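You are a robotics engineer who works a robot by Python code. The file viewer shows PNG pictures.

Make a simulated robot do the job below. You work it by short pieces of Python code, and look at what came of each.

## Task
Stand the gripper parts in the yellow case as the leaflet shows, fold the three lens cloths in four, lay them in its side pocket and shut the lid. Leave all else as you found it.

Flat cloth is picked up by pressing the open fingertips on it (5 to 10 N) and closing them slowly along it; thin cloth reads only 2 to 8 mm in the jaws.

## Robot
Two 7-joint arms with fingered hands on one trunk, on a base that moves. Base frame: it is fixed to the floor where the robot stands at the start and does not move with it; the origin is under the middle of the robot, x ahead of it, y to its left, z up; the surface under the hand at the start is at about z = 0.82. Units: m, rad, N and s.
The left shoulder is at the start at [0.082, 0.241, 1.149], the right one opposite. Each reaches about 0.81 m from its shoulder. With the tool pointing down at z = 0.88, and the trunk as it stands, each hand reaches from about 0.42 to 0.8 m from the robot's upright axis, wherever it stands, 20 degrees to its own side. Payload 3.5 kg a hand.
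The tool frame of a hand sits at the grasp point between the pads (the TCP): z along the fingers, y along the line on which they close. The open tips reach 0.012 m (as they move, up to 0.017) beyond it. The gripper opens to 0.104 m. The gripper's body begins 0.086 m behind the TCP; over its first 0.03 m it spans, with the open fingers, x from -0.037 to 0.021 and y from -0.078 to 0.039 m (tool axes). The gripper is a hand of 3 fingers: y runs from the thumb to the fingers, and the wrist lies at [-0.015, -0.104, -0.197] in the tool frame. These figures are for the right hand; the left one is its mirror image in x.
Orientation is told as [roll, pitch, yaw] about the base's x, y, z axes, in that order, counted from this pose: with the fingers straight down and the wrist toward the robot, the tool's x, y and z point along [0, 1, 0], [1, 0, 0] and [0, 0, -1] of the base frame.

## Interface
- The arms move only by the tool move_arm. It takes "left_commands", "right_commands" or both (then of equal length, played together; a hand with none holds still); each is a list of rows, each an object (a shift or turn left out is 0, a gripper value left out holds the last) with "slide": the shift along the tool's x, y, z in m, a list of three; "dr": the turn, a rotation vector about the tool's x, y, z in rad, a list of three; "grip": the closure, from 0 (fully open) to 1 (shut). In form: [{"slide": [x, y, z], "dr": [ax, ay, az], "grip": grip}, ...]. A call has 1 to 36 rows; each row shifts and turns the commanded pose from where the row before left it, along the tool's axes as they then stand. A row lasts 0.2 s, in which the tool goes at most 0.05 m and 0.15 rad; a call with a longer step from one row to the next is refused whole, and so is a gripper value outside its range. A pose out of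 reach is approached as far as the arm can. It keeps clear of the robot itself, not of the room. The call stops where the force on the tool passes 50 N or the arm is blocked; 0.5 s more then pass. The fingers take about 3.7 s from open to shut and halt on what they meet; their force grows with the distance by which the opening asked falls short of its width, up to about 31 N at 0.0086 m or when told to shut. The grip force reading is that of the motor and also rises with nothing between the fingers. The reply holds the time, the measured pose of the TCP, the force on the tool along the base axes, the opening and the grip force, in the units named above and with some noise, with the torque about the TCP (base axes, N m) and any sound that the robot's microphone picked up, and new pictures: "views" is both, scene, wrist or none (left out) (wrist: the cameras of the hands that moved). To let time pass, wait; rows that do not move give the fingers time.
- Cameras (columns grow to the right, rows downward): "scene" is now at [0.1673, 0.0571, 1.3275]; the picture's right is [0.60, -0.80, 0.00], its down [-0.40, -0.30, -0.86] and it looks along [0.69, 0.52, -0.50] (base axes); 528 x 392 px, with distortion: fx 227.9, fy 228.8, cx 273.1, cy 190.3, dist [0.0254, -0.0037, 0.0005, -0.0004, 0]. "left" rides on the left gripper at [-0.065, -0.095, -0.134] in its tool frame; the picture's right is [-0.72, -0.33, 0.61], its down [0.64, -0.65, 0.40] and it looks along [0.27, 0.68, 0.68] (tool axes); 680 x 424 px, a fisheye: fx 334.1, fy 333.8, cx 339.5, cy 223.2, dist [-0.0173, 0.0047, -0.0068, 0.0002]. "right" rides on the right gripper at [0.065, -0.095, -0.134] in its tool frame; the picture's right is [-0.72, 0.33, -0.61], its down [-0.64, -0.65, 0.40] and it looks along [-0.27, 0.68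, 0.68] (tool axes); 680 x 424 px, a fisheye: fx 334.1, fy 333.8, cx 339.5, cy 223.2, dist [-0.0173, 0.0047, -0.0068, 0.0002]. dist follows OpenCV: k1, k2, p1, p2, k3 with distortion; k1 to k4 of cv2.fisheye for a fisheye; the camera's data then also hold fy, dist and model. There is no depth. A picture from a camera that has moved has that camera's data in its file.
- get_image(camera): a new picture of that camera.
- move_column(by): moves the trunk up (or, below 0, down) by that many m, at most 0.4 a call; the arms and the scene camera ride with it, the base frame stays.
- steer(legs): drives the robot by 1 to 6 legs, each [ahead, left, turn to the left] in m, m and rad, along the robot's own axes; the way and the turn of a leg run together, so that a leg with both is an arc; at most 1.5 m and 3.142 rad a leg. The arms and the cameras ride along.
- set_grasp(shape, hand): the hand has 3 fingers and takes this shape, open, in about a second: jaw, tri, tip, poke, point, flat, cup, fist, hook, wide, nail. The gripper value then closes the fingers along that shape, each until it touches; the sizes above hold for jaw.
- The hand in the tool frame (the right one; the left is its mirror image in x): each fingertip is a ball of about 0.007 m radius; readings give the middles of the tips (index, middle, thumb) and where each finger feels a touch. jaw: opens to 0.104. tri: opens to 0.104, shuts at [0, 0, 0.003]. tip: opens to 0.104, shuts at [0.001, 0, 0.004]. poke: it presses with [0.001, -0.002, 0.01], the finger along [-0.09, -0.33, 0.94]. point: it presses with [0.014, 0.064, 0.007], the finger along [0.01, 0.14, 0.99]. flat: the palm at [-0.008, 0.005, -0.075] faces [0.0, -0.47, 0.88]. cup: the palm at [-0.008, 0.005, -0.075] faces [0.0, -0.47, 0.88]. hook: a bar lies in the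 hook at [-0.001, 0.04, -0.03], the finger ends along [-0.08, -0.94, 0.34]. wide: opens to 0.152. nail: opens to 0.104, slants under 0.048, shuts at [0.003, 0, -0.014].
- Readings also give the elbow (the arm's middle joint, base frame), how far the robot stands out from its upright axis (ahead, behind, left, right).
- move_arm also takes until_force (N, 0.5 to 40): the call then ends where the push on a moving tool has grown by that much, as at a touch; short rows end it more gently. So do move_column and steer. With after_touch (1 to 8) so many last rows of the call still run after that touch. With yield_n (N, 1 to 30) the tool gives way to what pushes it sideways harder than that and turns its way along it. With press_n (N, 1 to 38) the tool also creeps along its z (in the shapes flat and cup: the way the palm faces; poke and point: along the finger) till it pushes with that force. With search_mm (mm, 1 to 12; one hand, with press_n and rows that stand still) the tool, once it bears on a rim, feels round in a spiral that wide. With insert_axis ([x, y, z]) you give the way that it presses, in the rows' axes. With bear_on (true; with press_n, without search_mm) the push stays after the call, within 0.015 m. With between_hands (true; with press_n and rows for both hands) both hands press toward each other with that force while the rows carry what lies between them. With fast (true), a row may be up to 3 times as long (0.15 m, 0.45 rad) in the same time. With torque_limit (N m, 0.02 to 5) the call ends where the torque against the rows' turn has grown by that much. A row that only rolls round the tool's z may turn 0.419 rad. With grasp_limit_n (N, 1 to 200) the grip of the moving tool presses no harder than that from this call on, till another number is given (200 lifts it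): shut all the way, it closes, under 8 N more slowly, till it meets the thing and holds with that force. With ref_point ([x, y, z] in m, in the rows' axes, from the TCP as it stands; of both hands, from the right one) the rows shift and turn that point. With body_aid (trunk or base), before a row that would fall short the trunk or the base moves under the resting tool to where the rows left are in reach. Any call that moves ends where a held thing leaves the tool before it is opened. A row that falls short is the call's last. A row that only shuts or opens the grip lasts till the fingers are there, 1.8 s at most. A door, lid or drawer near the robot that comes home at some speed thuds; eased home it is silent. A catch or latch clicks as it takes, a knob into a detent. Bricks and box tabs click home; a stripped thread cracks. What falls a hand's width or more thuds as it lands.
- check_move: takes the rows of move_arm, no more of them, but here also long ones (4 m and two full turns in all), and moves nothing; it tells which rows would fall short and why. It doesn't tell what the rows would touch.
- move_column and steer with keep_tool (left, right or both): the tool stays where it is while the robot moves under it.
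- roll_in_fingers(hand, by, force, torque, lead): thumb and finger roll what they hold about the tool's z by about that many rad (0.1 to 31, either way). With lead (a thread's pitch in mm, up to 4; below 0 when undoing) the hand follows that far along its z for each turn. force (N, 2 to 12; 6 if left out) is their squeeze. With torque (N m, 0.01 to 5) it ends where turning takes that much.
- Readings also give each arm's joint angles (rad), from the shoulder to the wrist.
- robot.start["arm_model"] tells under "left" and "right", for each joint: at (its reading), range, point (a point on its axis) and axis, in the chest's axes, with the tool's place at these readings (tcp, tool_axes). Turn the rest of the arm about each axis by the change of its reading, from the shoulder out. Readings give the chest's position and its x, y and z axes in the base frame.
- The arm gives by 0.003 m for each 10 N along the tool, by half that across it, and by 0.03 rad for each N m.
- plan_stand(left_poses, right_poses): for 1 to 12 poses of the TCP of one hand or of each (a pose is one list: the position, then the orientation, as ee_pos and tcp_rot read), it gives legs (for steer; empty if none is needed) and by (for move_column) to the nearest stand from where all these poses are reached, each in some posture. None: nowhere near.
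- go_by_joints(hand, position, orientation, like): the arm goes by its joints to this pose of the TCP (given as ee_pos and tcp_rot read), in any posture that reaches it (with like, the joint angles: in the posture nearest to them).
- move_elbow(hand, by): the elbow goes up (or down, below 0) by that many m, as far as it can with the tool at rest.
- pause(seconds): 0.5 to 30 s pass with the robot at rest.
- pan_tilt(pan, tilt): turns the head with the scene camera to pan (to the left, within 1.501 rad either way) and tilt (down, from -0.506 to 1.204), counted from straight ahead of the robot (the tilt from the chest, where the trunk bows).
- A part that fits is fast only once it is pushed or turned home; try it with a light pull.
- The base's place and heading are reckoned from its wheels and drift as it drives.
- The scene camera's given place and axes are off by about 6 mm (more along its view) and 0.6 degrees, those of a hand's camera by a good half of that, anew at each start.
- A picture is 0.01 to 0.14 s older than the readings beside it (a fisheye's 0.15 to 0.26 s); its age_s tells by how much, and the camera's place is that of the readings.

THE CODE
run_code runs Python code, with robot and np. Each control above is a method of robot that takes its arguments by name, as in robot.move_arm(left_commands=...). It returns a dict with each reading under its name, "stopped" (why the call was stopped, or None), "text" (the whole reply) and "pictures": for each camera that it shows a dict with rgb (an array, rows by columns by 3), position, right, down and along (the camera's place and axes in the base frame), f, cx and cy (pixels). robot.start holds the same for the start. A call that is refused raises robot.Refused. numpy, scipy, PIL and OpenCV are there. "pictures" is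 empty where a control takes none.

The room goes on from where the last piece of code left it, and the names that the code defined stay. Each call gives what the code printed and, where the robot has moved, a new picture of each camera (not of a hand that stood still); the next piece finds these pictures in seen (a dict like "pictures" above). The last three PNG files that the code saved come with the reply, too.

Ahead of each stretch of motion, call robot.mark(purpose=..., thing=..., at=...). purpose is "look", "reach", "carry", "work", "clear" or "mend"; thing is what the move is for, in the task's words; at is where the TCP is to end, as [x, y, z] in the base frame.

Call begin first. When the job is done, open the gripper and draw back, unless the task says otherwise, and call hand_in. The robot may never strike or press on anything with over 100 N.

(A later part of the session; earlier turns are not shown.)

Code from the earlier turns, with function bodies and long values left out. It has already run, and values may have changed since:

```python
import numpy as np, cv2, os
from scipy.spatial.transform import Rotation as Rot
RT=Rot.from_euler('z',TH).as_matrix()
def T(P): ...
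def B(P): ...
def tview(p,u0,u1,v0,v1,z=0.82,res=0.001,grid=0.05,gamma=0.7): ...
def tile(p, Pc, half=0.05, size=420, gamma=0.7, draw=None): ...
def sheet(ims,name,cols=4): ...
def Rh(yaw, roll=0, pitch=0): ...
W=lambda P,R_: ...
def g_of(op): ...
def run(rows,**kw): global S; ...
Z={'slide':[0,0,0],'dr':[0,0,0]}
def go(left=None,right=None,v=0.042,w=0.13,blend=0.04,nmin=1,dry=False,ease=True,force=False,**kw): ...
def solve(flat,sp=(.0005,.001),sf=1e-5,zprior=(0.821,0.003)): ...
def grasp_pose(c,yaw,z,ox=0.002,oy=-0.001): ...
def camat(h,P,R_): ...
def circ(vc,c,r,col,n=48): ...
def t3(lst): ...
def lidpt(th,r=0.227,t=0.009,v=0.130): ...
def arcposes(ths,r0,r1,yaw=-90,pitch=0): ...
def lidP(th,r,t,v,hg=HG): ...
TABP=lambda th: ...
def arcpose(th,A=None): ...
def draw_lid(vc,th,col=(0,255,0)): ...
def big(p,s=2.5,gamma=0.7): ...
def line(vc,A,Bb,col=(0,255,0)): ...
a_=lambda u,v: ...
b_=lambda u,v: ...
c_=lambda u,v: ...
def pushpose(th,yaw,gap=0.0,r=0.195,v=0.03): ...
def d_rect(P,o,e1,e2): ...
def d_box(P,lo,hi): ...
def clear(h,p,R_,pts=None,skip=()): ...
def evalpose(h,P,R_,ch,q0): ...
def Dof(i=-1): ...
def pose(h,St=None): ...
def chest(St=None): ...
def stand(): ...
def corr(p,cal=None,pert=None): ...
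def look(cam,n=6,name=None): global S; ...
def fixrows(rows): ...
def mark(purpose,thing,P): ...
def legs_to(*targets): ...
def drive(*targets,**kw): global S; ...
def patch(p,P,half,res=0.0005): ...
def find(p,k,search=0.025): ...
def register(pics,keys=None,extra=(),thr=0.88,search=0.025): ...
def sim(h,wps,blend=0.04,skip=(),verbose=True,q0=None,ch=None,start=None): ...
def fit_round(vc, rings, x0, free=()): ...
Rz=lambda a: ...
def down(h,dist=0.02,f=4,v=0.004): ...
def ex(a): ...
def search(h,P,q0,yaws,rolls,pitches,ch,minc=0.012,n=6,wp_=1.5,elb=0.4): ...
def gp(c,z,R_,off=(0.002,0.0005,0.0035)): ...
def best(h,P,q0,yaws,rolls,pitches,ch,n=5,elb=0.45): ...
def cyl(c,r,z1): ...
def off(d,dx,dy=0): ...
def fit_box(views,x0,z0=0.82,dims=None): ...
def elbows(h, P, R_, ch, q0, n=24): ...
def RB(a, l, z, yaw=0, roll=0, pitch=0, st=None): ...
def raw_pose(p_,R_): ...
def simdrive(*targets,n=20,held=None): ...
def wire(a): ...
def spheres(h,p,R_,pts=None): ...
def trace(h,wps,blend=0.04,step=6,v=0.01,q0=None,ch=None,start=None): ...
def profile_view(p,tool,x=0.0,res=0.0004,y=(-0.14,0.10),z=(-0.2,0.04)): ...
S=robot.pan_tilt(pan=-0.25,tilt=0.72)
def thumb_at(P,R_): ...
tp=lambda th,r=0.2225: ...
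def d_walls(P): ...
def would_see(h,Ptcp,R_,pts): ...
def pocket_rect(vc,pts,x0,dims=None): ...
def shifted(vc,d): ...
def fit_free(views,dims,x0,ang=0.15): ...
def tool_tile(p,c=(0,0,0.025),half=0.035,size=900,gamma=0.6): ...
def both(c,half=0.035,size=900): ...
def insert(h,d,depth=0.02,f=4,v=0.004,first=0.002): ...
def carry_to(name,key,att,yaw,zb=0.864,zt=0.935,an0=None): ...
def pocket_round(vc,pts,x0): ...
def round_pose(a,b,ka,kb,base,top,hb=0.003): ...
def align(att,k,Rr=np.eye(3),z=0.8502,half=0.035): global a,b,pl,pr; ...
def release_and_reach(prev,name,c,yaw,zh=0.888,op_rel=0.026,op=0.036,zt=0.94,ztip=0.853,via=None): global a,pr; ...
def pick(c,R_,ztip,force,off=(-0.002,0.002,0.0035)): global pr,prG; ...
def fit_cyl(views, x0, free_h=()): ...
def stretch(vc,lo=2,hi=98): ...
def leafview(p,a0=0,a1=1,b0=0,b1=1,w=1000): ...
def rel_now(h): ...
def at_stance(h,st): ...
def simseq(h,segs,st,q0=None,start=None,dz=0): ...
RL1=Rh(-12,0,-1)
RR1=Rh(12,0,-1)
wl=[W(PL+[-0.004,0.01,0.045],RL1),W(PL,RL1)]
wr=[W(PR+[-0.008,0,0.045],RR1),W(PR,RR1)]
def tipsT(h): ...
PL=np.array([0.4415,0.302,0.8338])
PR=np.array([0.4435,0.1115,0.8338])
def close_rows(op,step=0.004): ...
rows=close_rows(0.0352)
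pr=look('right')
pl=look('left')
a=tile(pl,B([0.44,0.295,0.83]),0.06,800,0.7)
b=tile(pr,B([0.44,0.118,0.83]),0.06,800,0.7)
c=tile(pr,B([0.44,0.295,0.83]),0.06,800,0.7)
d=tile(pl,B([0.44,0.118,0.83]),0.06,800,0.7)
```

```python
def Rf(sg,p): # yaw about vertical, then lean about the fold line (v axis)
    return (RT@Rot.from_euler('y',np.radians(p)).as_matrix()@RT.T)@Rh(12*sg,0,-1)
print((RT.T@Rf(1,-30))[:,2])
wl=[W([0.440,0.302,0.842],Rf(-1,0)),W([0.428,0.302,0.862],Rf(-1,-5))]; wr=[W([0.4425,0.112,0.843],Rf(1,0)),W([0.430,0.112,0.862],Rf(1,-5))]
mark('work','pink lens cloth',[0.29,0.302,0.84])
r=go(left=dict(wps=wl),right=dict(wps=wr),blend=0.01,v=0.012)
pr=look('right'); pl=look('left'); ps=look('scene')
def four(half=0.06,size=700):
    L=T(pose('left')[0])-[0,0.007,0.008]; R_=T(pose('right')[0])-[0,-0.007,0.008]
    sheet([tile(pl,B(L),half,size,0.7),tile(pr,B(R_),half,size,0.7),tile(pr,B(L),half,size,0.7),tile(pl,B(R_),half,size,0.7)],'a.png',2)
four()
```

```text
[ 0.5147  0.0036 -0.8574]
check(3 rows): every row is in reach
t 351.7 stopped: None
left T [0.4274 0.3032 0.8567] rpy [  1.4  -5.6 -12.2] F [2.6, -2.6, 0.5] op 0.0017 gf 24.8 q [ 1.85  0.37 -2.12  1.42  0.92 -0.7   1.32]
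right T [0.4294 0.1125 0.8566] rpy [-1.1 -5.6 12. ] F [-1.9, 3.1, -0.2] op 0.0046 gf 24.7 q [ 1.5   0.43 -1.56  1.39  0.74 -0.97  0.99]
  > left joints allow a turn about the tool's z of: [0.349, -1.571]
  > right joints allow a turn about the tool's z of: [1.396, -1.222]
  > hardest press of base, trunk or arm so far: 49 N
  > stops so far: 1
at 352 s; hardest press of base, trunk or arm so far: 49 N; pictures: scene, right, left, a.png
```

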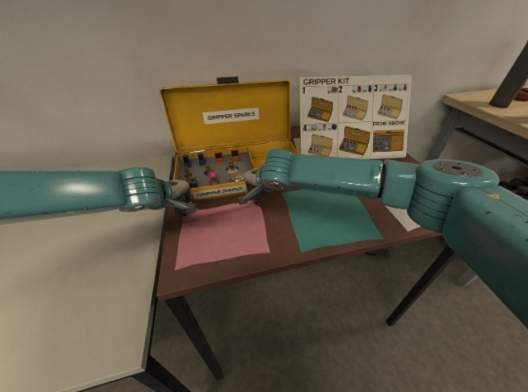

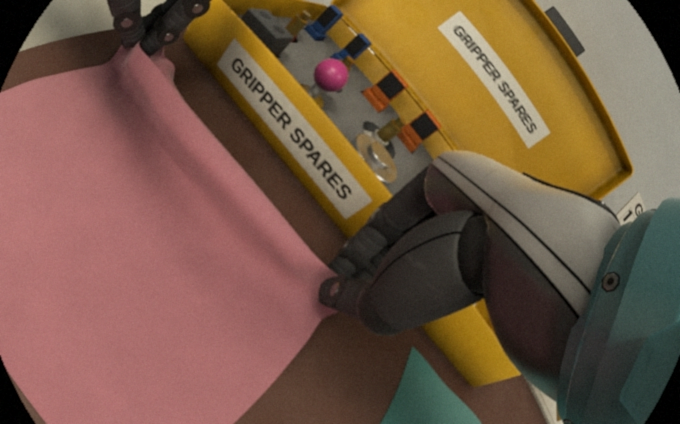

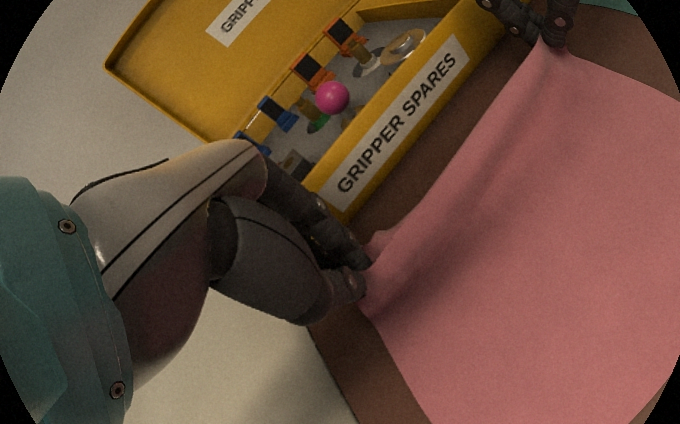

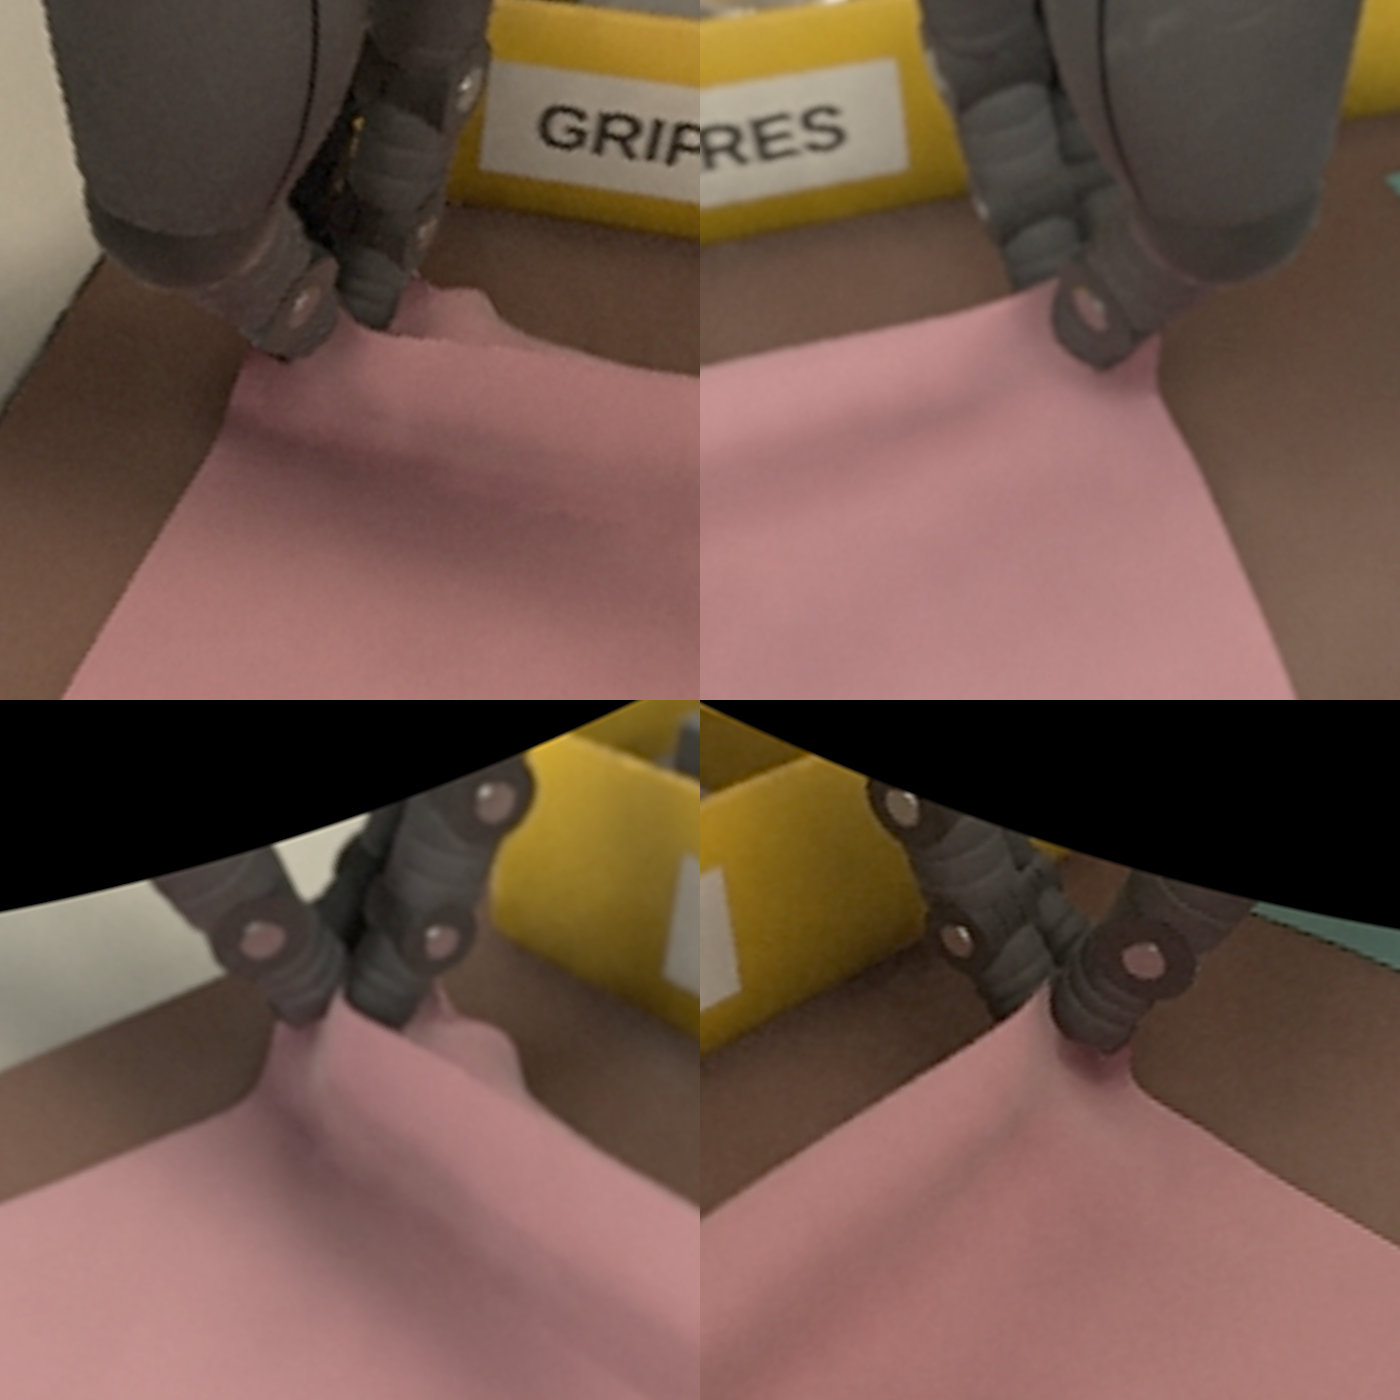

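```python
def tops(u0=0.2,u1=0.52,v0=0.05,v1=0.37,z=0.821,res=0.0005,name='a.png',pics=None):
    sheet([tview(p,u0,u1,v0,v1,z,res) for p in (pics or (ps,pl,pr))],name,3)
tops()
```

```text
at 352 s; hardest press of base, trunk or arm so far: 49 N; pictures: a.png
```

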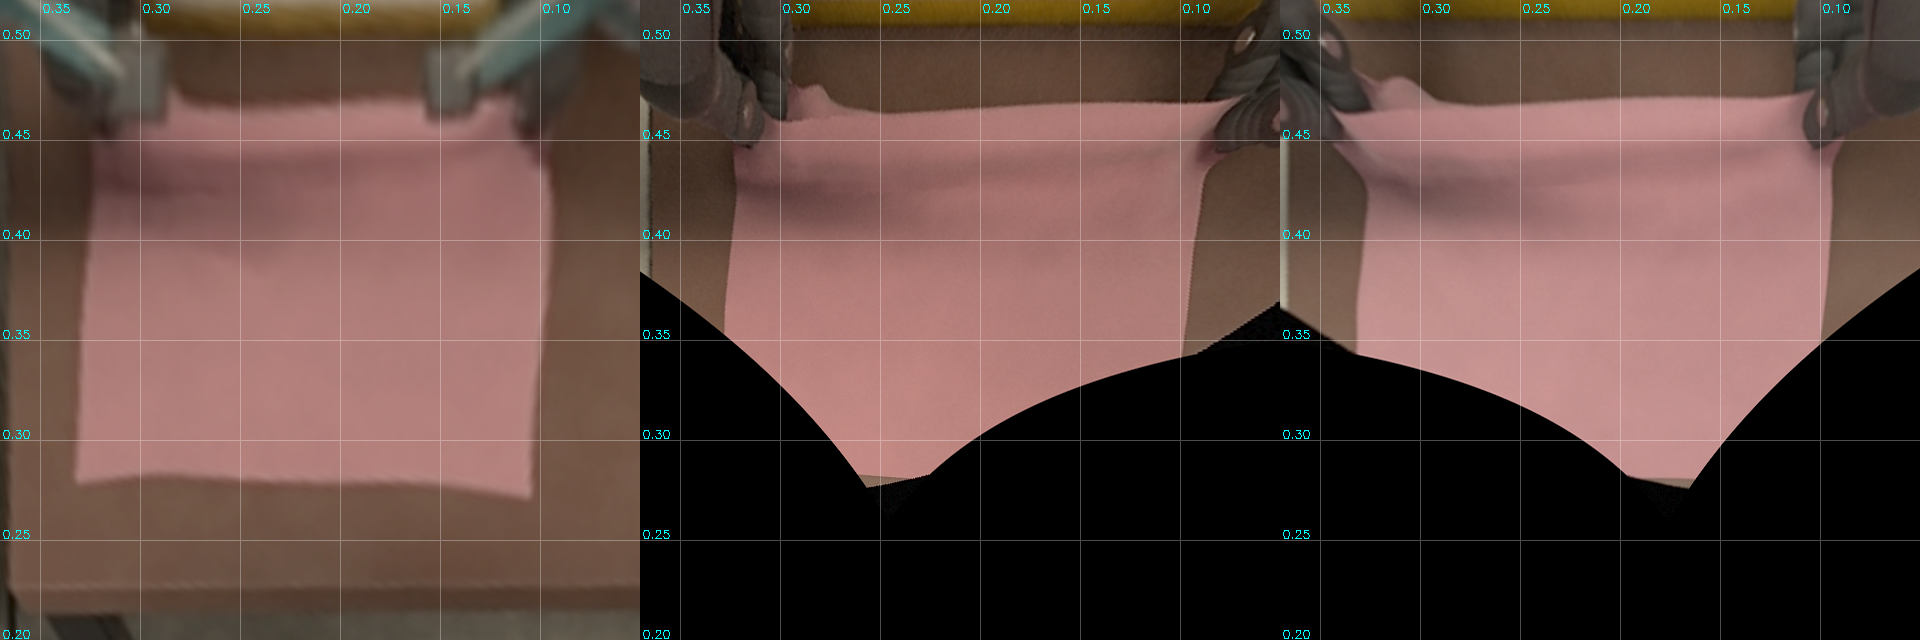

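```python
arc=[(0.415,0.882,-10,0.003),(0.385,0.893,-20,0.006),(0.35,0.882,-32,0.009),(0.325,0.862,-42,0.010)]
wl=[W([u,0.3015+dv,z],Rf(-1,p)) for u,z,p,dv in arc]; wr=[W([u-0.001,0.114+dv,z],Rf(1,p)) for u,z,p,dv in arc]
sim('left',wl,0.015); sim('right',wr,0.015)
r=go(left=dict(wps=wl),right=dict(wps=wr),blend=0.015,v=0.016,w=0.09)
pr=look('right'); pl=look('left'); ps=look('scene')
print(T(np.array(S['left_elbow'])),T(np.array(S['right_elbow'])))
four(0.08); tops(name='b.png')
```

```text
sim err 0.000 mg 0.36 [ 1.59  0.54 -2.21  2.05 -0.35 -1.47  1.97] {'table': (0.025, 'thumb', [0.33, 0.31, 0.86])}
sim err 0.000 mg 0.50 [ 1.2   0.59 -1.73  2.01 -0.47 -1.36  1.6 ] {'table': (0.025, 'thumb', [0.32, 0.12, 0.86])}
check(10 rows): every row is in reach
t 354.9 stopped: None
left T [0.3251 0.313  0.8628] rpy [ 10.5 -42.1 -15.9] F [3.0, 0.6, 1.7] op 0.0011 gf 25.3 q [ 1.55  0.57 -2.15  2.05 -0.38 -1.45  1.92]
right T [0.3245 0.1222 0.8617] rpy [-10.6 -41.7  15.8] F [-1.7, 0.3, 0.5] op 0.0034 gf 24.8 q [ 1.19  0.6  -1.72  2.01 -0.48 -1.35  1.59]
  > left joints allow a turn about the tool's z of: [1.571, -2.269]
  > right joints allow a turn about the tool's z of: [2.094, -1.745]
  > hardest press of base, trunk or arm so far: 49 N
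  > stops so far: 1
[0.0883 0.592  1.0851] [ 0.0584 -0.1786  1.009 ]
at 355 s; hardest press of base, trunk or arm so far: 49 N; pictures: scene, right, left, a.png, b.png
```

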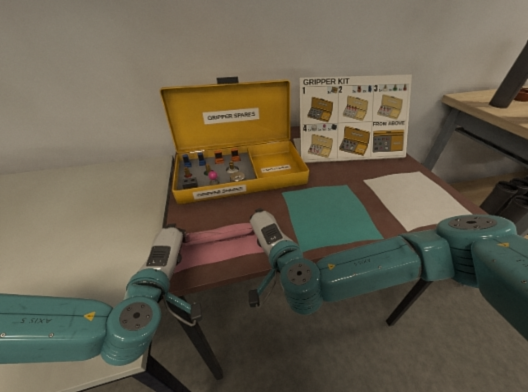

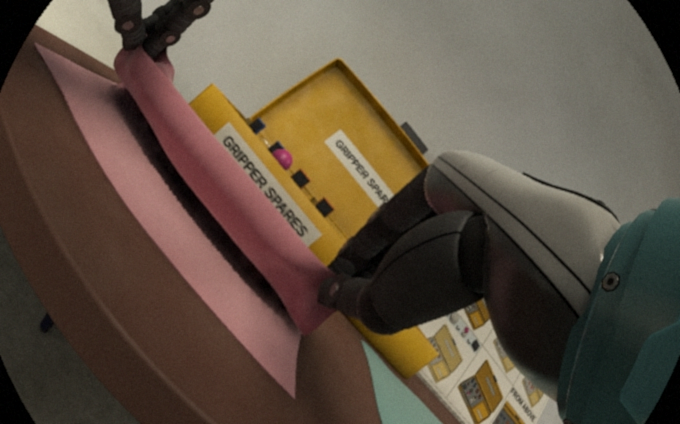

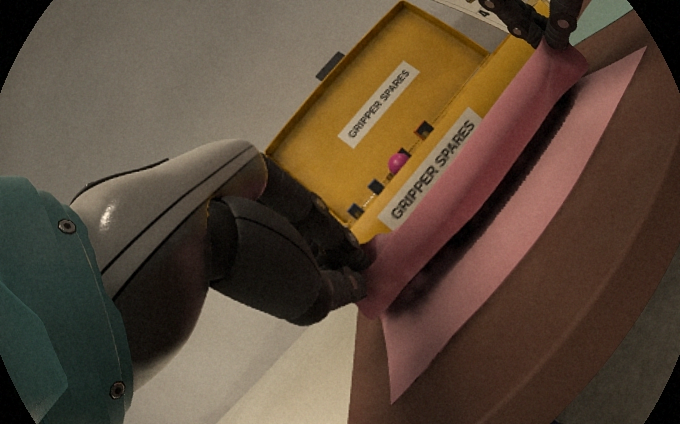

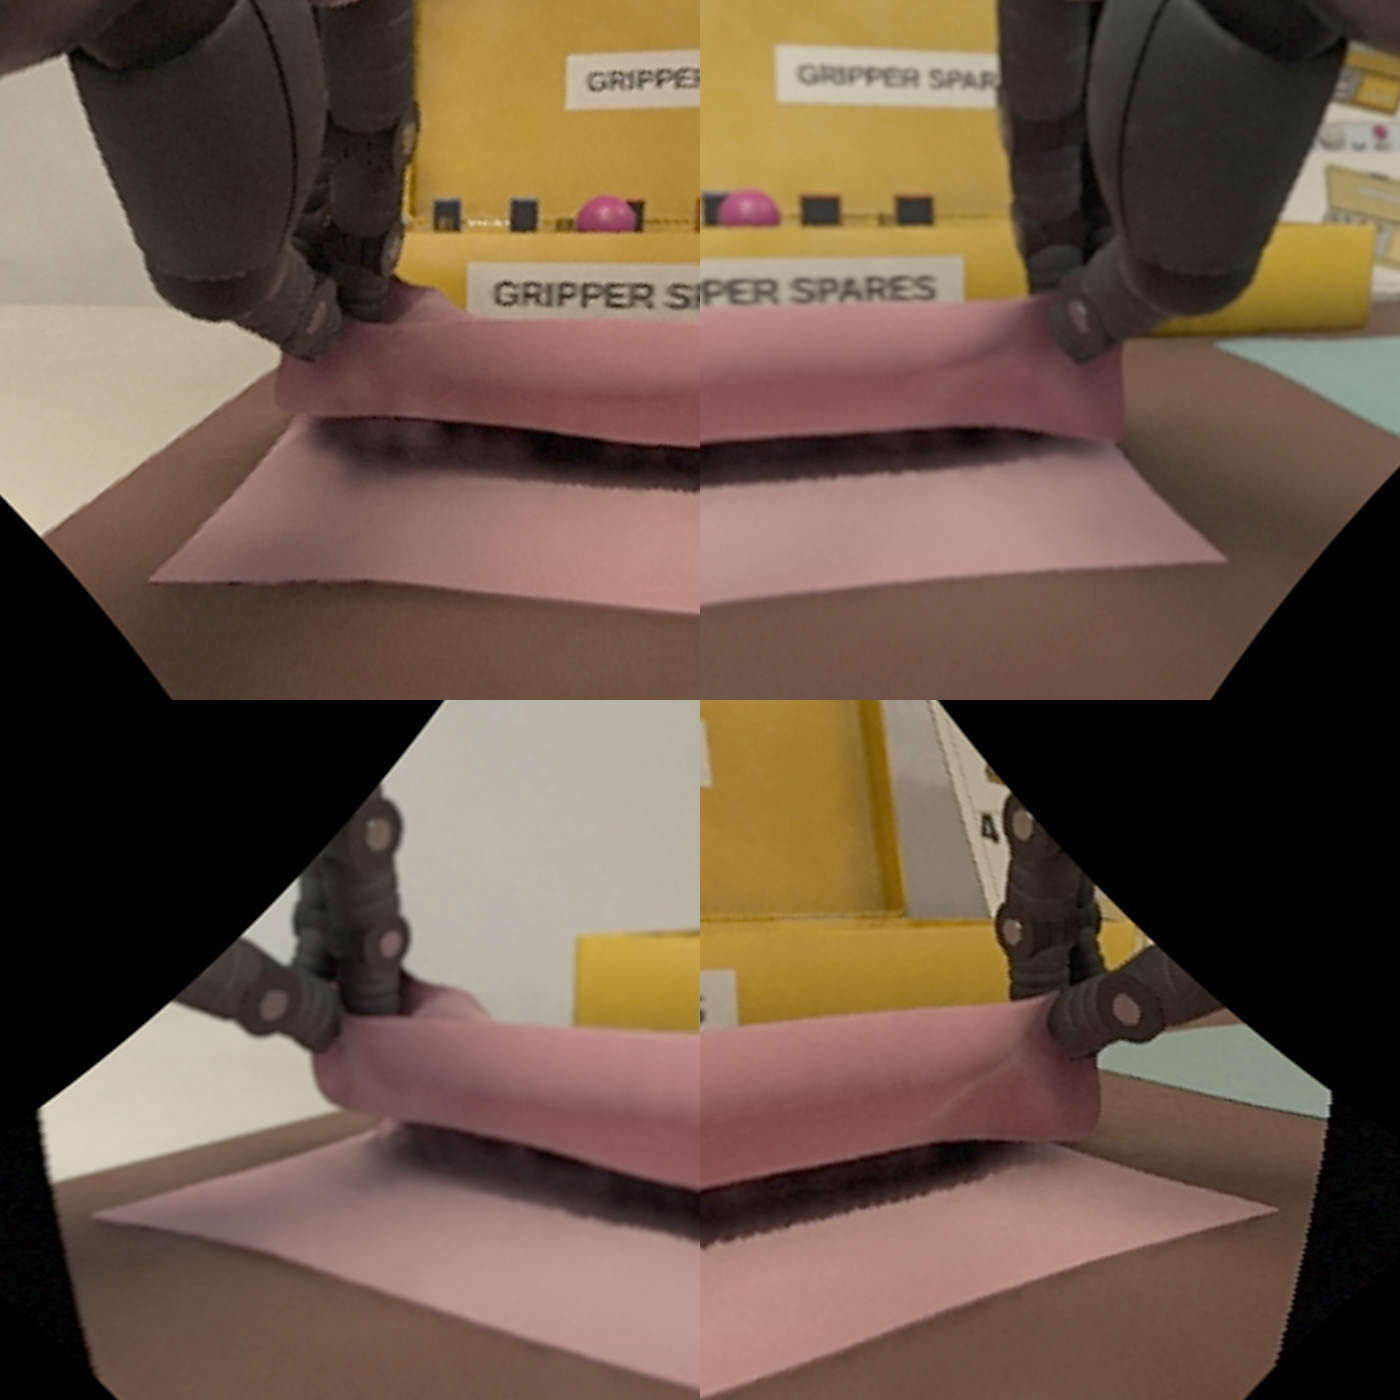

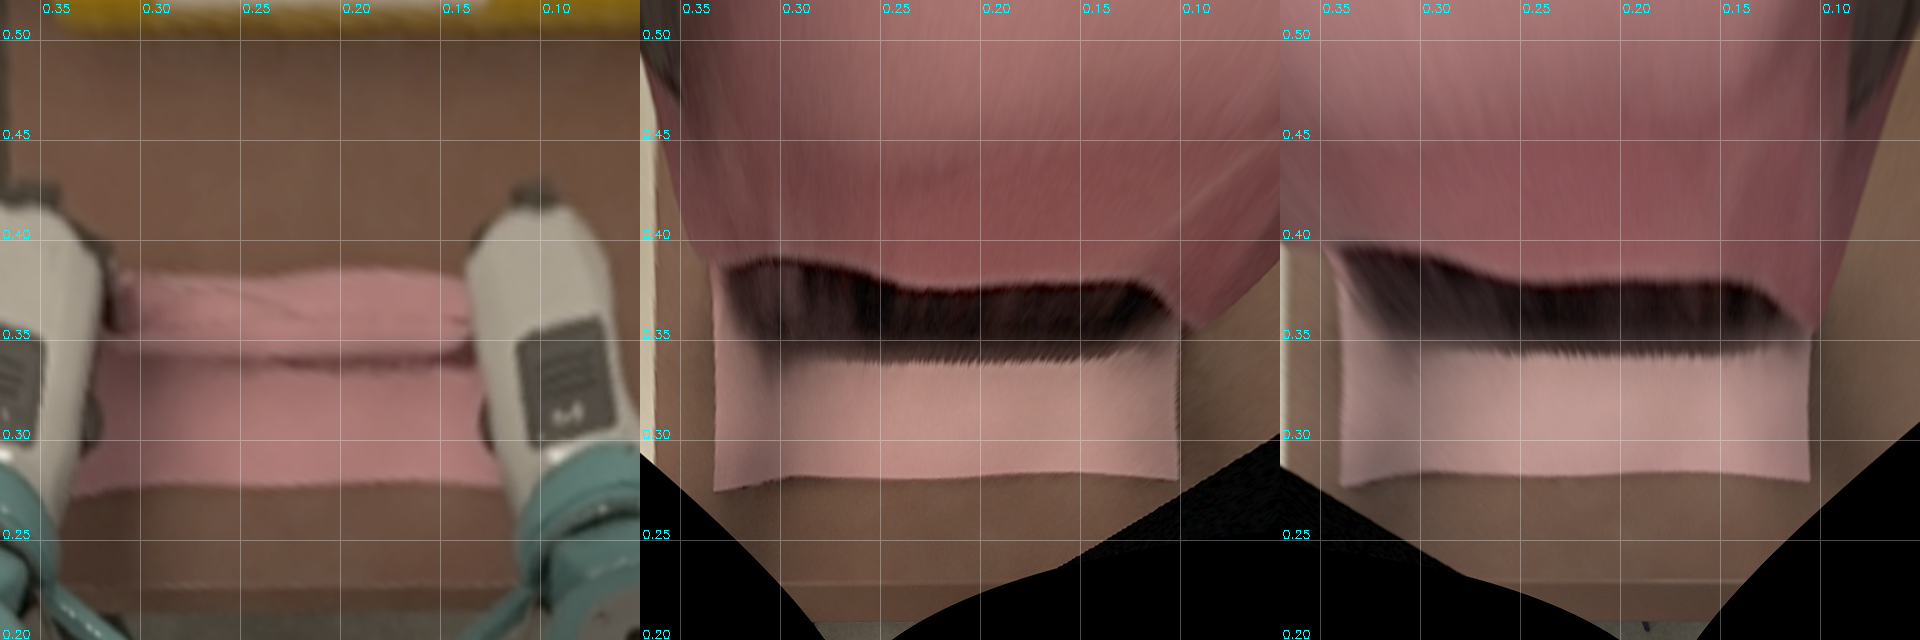

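```python
arc=[(0.308,0.851,-45),(0.297,0.843,-45)]
wl=[W([u,0.3125,z],Rf(-1,p)) for u,z,p in arc]; wr=[W([u,0.1225,z],Rf(1,p)) for u,z,p in arc]
mark('work','pink lens cloth',[0.297,0.3125,0.843])
r=go(left=dict(wps=wl),right=dict(wps=wr),blend=0.008,v=0.012,w=0.09)
mark('clear','pink lens cloth',[0.285,0.3125,0.855])
r=go(left=dict(wps=[W([0.295,0.3125,0.849],Rf(-1,-45))],grip=g_of(0.022)),right=dict(wps=[W([0.295,0.1225,0.849],Rf(1,-45))],grip=g_of(0.022)),nmin=4,ease=False)
pr=look('right'); pl=look('left'); ps=look('scene')
four(0.08); tops(name='b.png')
```

```text
check(3 rows): every row is in reach
t 356.5 stopped: None
left T [0.298  0.3129 0.8427] rpy [ 11.8 -44.5 -16.8] F [3.6, 1.4, 2.2] op 0.0011 gf 24.7 q [ 1.45  0.56 -2.19  2.05 -0.51 -1.56  1.94]
right T [0.2977 0.1225 0.8431] rpy [-11.9 -44.8  17. ] F [-1.6, 0.3, 0.8] op 0.0034 gf 24.9 q [ 1.12  0.59 -1.79  2.02 -0.64 -1.42  1.64]
  > left joints allow a turn about the tool's z of: [1.745, -2.269]
  > right joints allow a turn about the tool's z of: [2.094, -1.92]
  > hardest press of base, trunk or arm so far: 49 N
  > stops so far: 1
check(4 rows): every row is in reach
t 357.7 stopped: None
left T [0.2952 0.3132 0.8489] rpy [ 11.9 -44.5 -16.8] F [2.4, 4.0, 1.7] op 0.0225 gf 0.1 q [ 1.46  0.56 -2.18  2.08 -0.5  -1.57  1.92]
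right T [0.2947 0.122  0.849 ] rpy [-12.  -44.8  17.1] F [-0.5, -1.9, 0.2] op 0.0231 gf 0.1 q [ 1.12  0.6  -1.78  2.04 -0.63 -1.43  1.63]
  > left joints allow a turn about the tool's z of: [1.745, -2.094]
  > right joints allow a turn about the tool's z of: [2.094, -1.92]
  > hardest press of base, trunk or arm so far: 49 N
  > stops so far: 1
at 358 s; hardest press of base, trunk or arm so far: 49 N; pictures: scene, right, left, a.png, b.png
```

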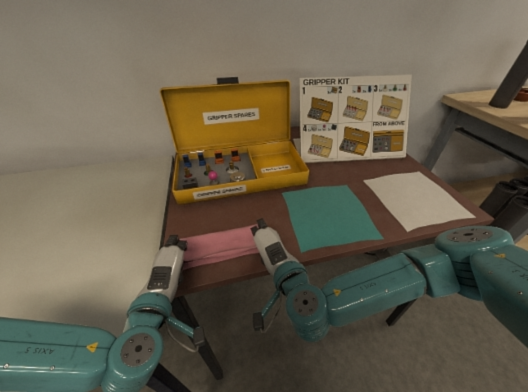

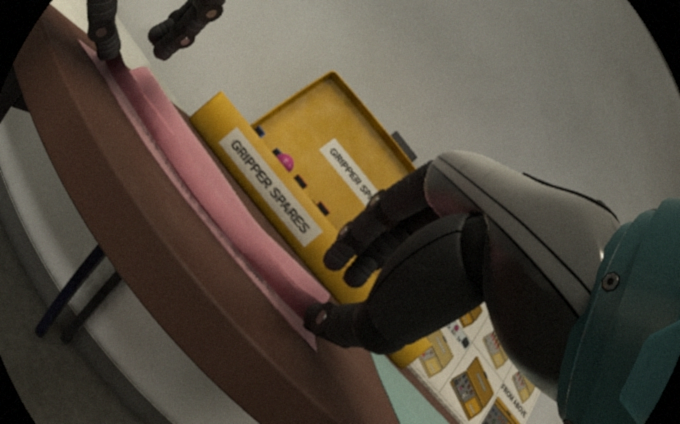

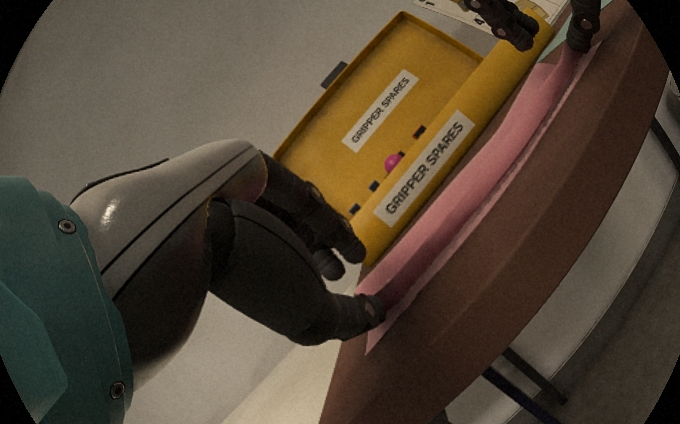

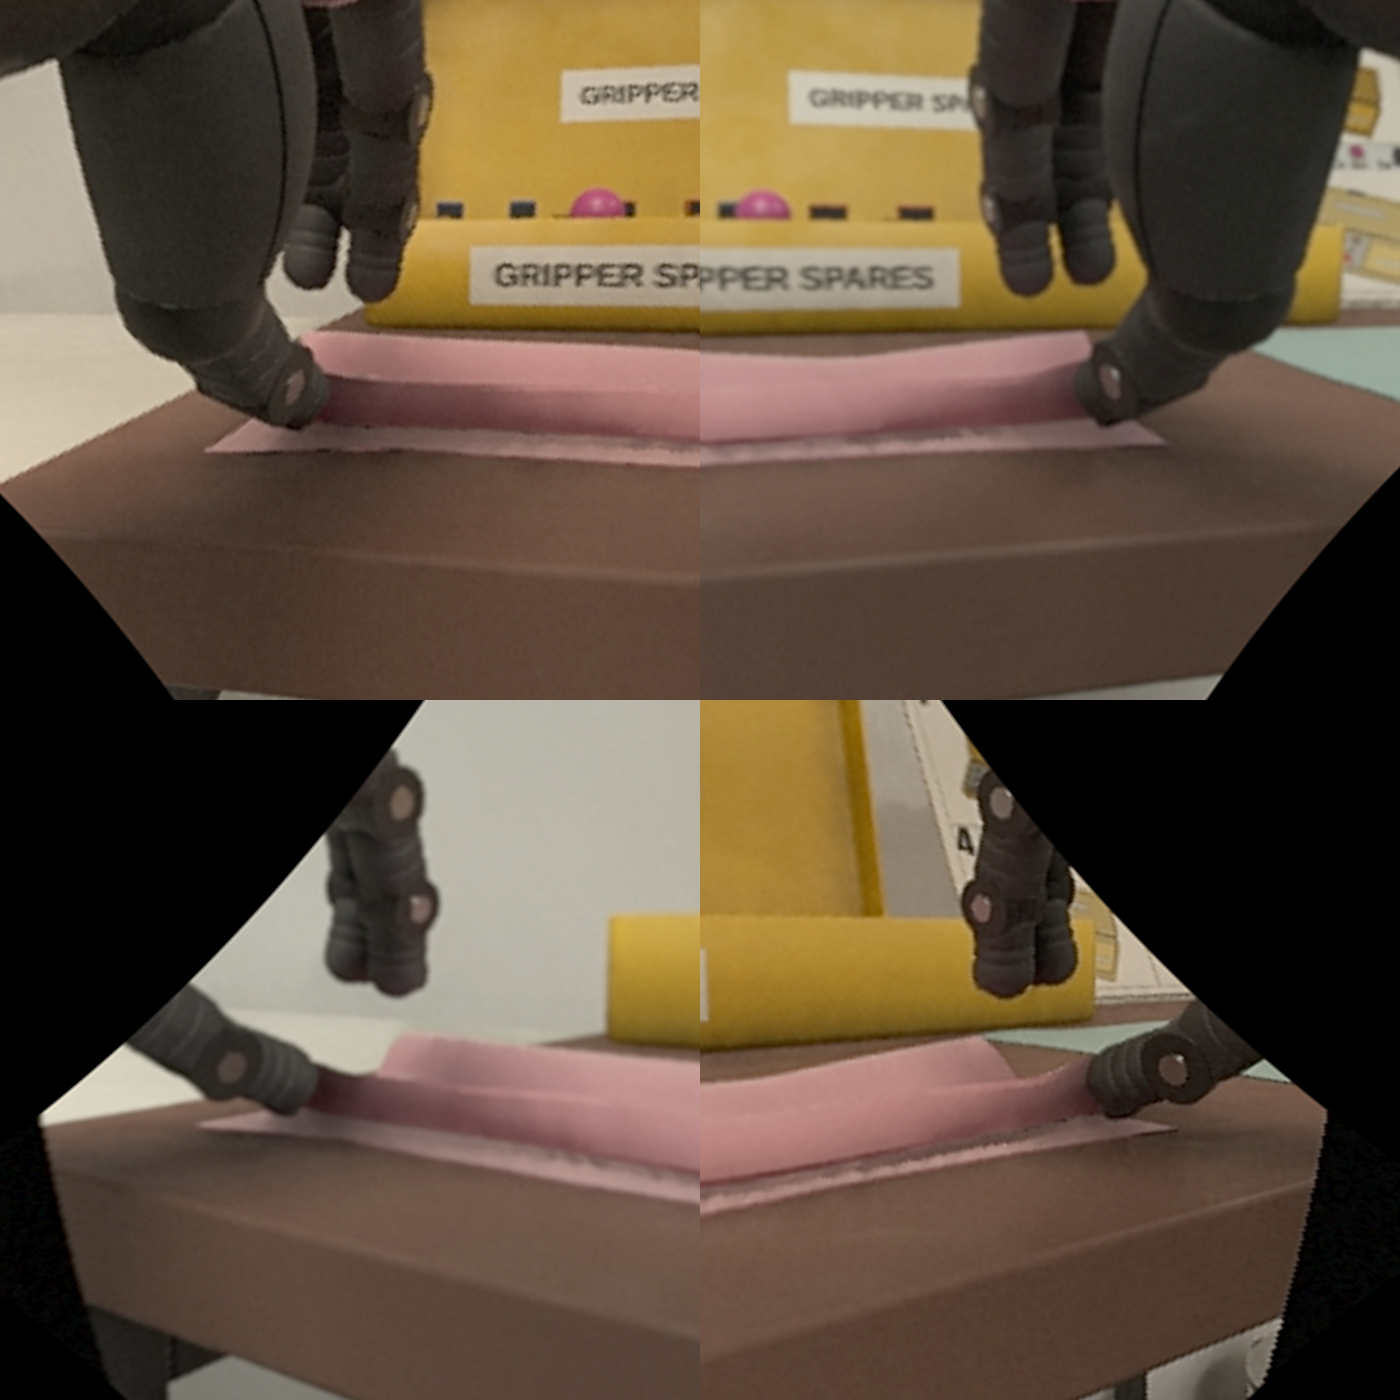

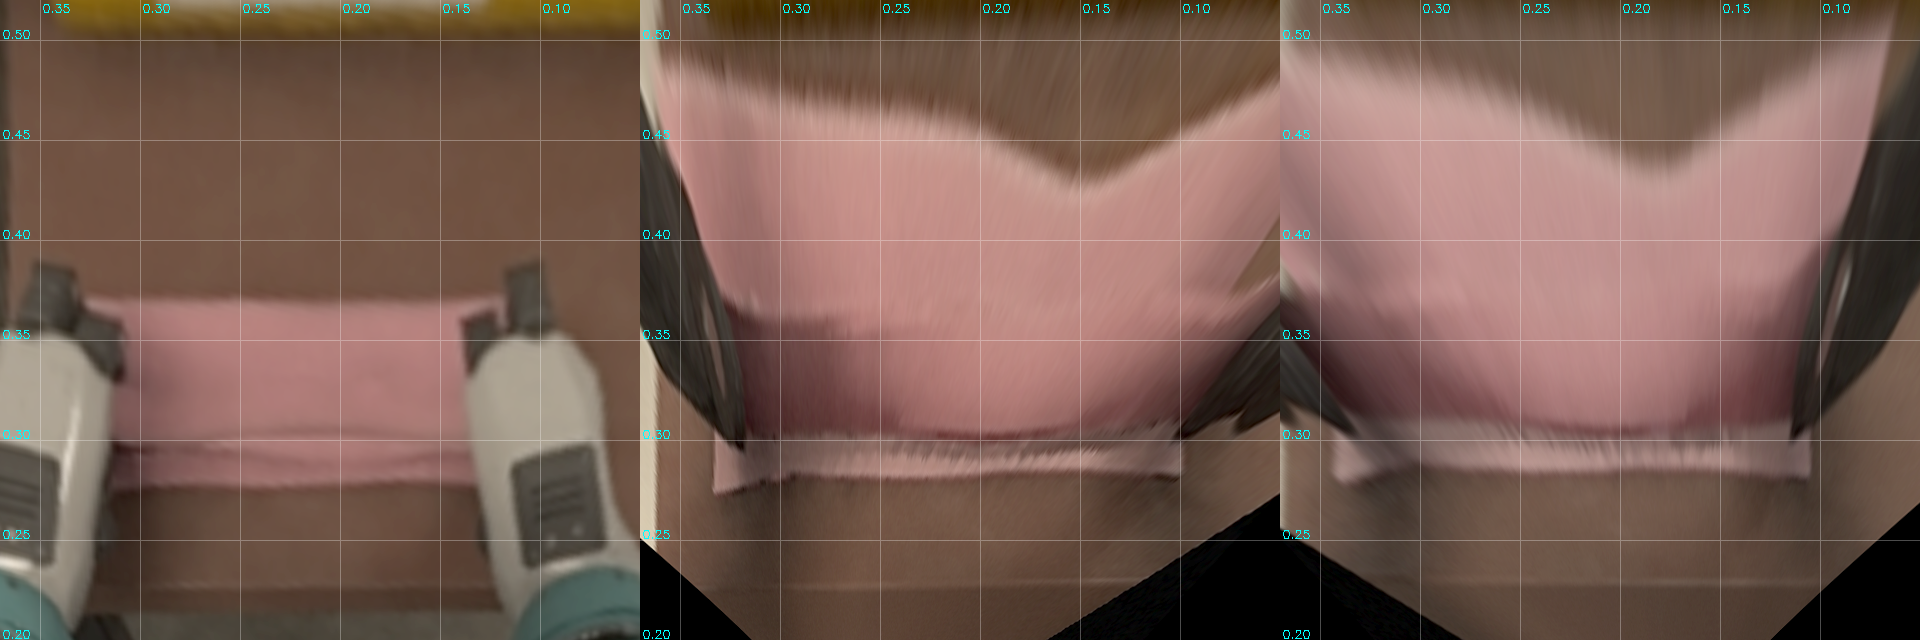

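```python
wl=[W([0.288,0.3125,0.866],Rf(-1,-40)),W([0.32,0.3125,0.885],Rf(-1,0))]; wr=[W([0.288,0.1225,0.866],Rf(1,-40)),W([0.32,0.1225,0.885],Rf(1,0))]
mark('clear','pink lens cloth',[0.32,0.3125,0.885])
r=go(left=dict(wps=wl),right=dict(wps=wr),blend=0.015,v=0.03)
pr=look('right',10); pl=look('left',10); ps=look('scene',10)
sheet([stretch(tview(p,0.25,0.40,0.08,0.36,0.825,0.00025)) for p in (ps,pl,pr)],'b.png',1)
```

```text
check(8 rows): every row is in reach
t 360.1 stopped: None
left T [0.3204 0.3119 0.8853] rpy [ -0.1  -1.4 -12.2] F [0.4, 0.4, 0.2] op 0.0225 gf 0.0 q [ 1.84  0.61 -1.94  1.92  0.84 -1.02  1.4 ]
right T [0.3205 0.1229 0.8844] rpy [ 0.1 -1.1 12.2] F [-0.4, -0.3, -0.3] op 0.0231 gf 0.1 q [ 1.45  0.57 -1.46  1.88  0.73 -1.3   1.16]
  > left joints allow a turn about the tool's z of: [0.524, -2.443]
  > right joints allow a turn about the tool's z of: [2.443, -2.443]
  > hardest press of base, trunk or arm so far: 49 N
  > stops so far: 1
Traceback (most recent call last):
  File "code202", line 6, in <module>
    sheet([stretch(tview(p,0.25,0.40,0.08,0.36,0.825,0.00025)) for p in (ps,pl,pr)],'b.png',1)
           ~~~~~~~^^^^^^^^^^^^^^^^^^^^^^^^^^^^^^^^^^^^^^^^^^^^
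  File "code172", line 2, in stretch
    im=vc['rgb'].astype(float); l,h=np.percentile(im,[lo,hi]); vc['rgb']=np.clip((im-l)/(h-l)*255,0,255).astype(np.uint8); return vc
       ~~^^^^^^^
IndexError: only integers, slices (`:`), ellipsis (`...`), numpy.newaxis (`None`) and integer or boolean arrays are valid indices
at 361 s; hardest press of base, trunk or arm so far: 49 N; pictures: scene, right, left
```

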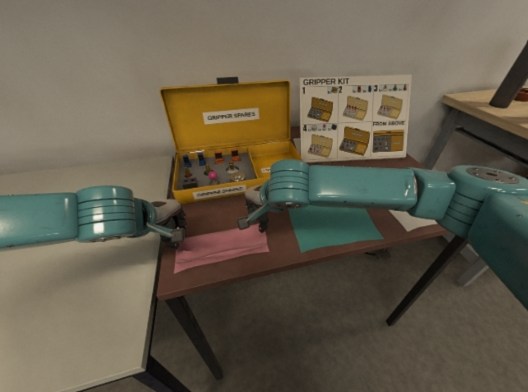

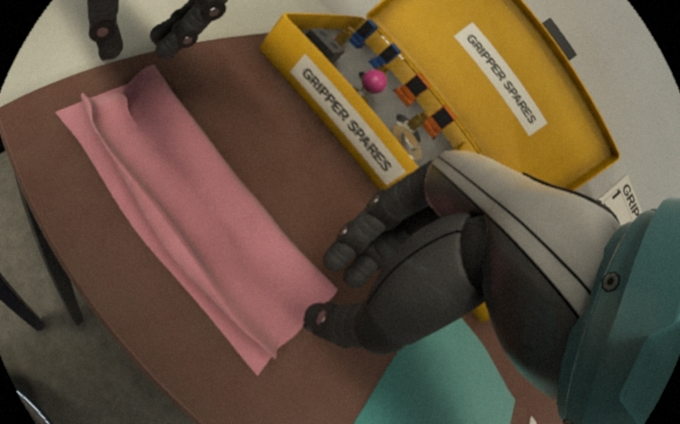

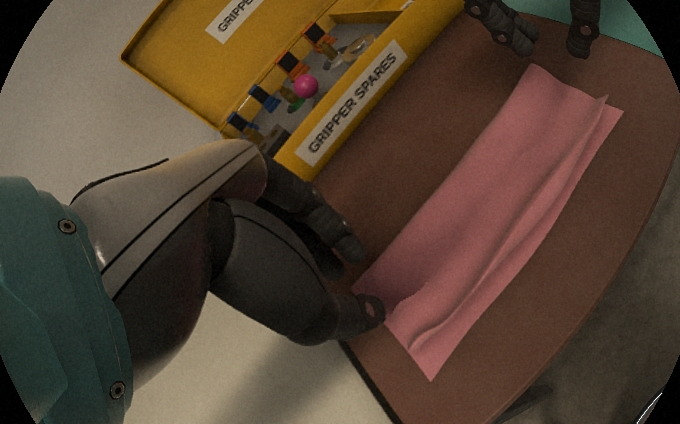

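```python
def enh(im,lo=30,hi=99.7):
    im=(im['rgb'] if isinstance(im,dict) else im).astype(float); l,h=np.percentile(im[...,0],[lo,hi]); g=np.clip((im[...,0]-l*0.8)/(h-l*0.8),0,1)
    return (np.dstack([g,g,g])*255).astype(np.uint8)
sheet([enh(tview(p,0.25,0.40,0.08,0.36,0.825,0.00025,1.0),20) for p in (ps,pl,pr)],'b.png',1)
sheet([tile(pl,B([0.32,0.315,0.828]),0.06,800),tile(pr,B([0.32,0.12,0.828]),0.06,800),tile(pr,B([0.32,0.315,0.828]),0.06,800),tile(pl,B([0.32,0.12,0.828]),0.06,800)],'a.png',2)
```

```text
at 361 s; hardest press of base, trunk or arm so far: 49 N; pictures: b.png, a.png
```

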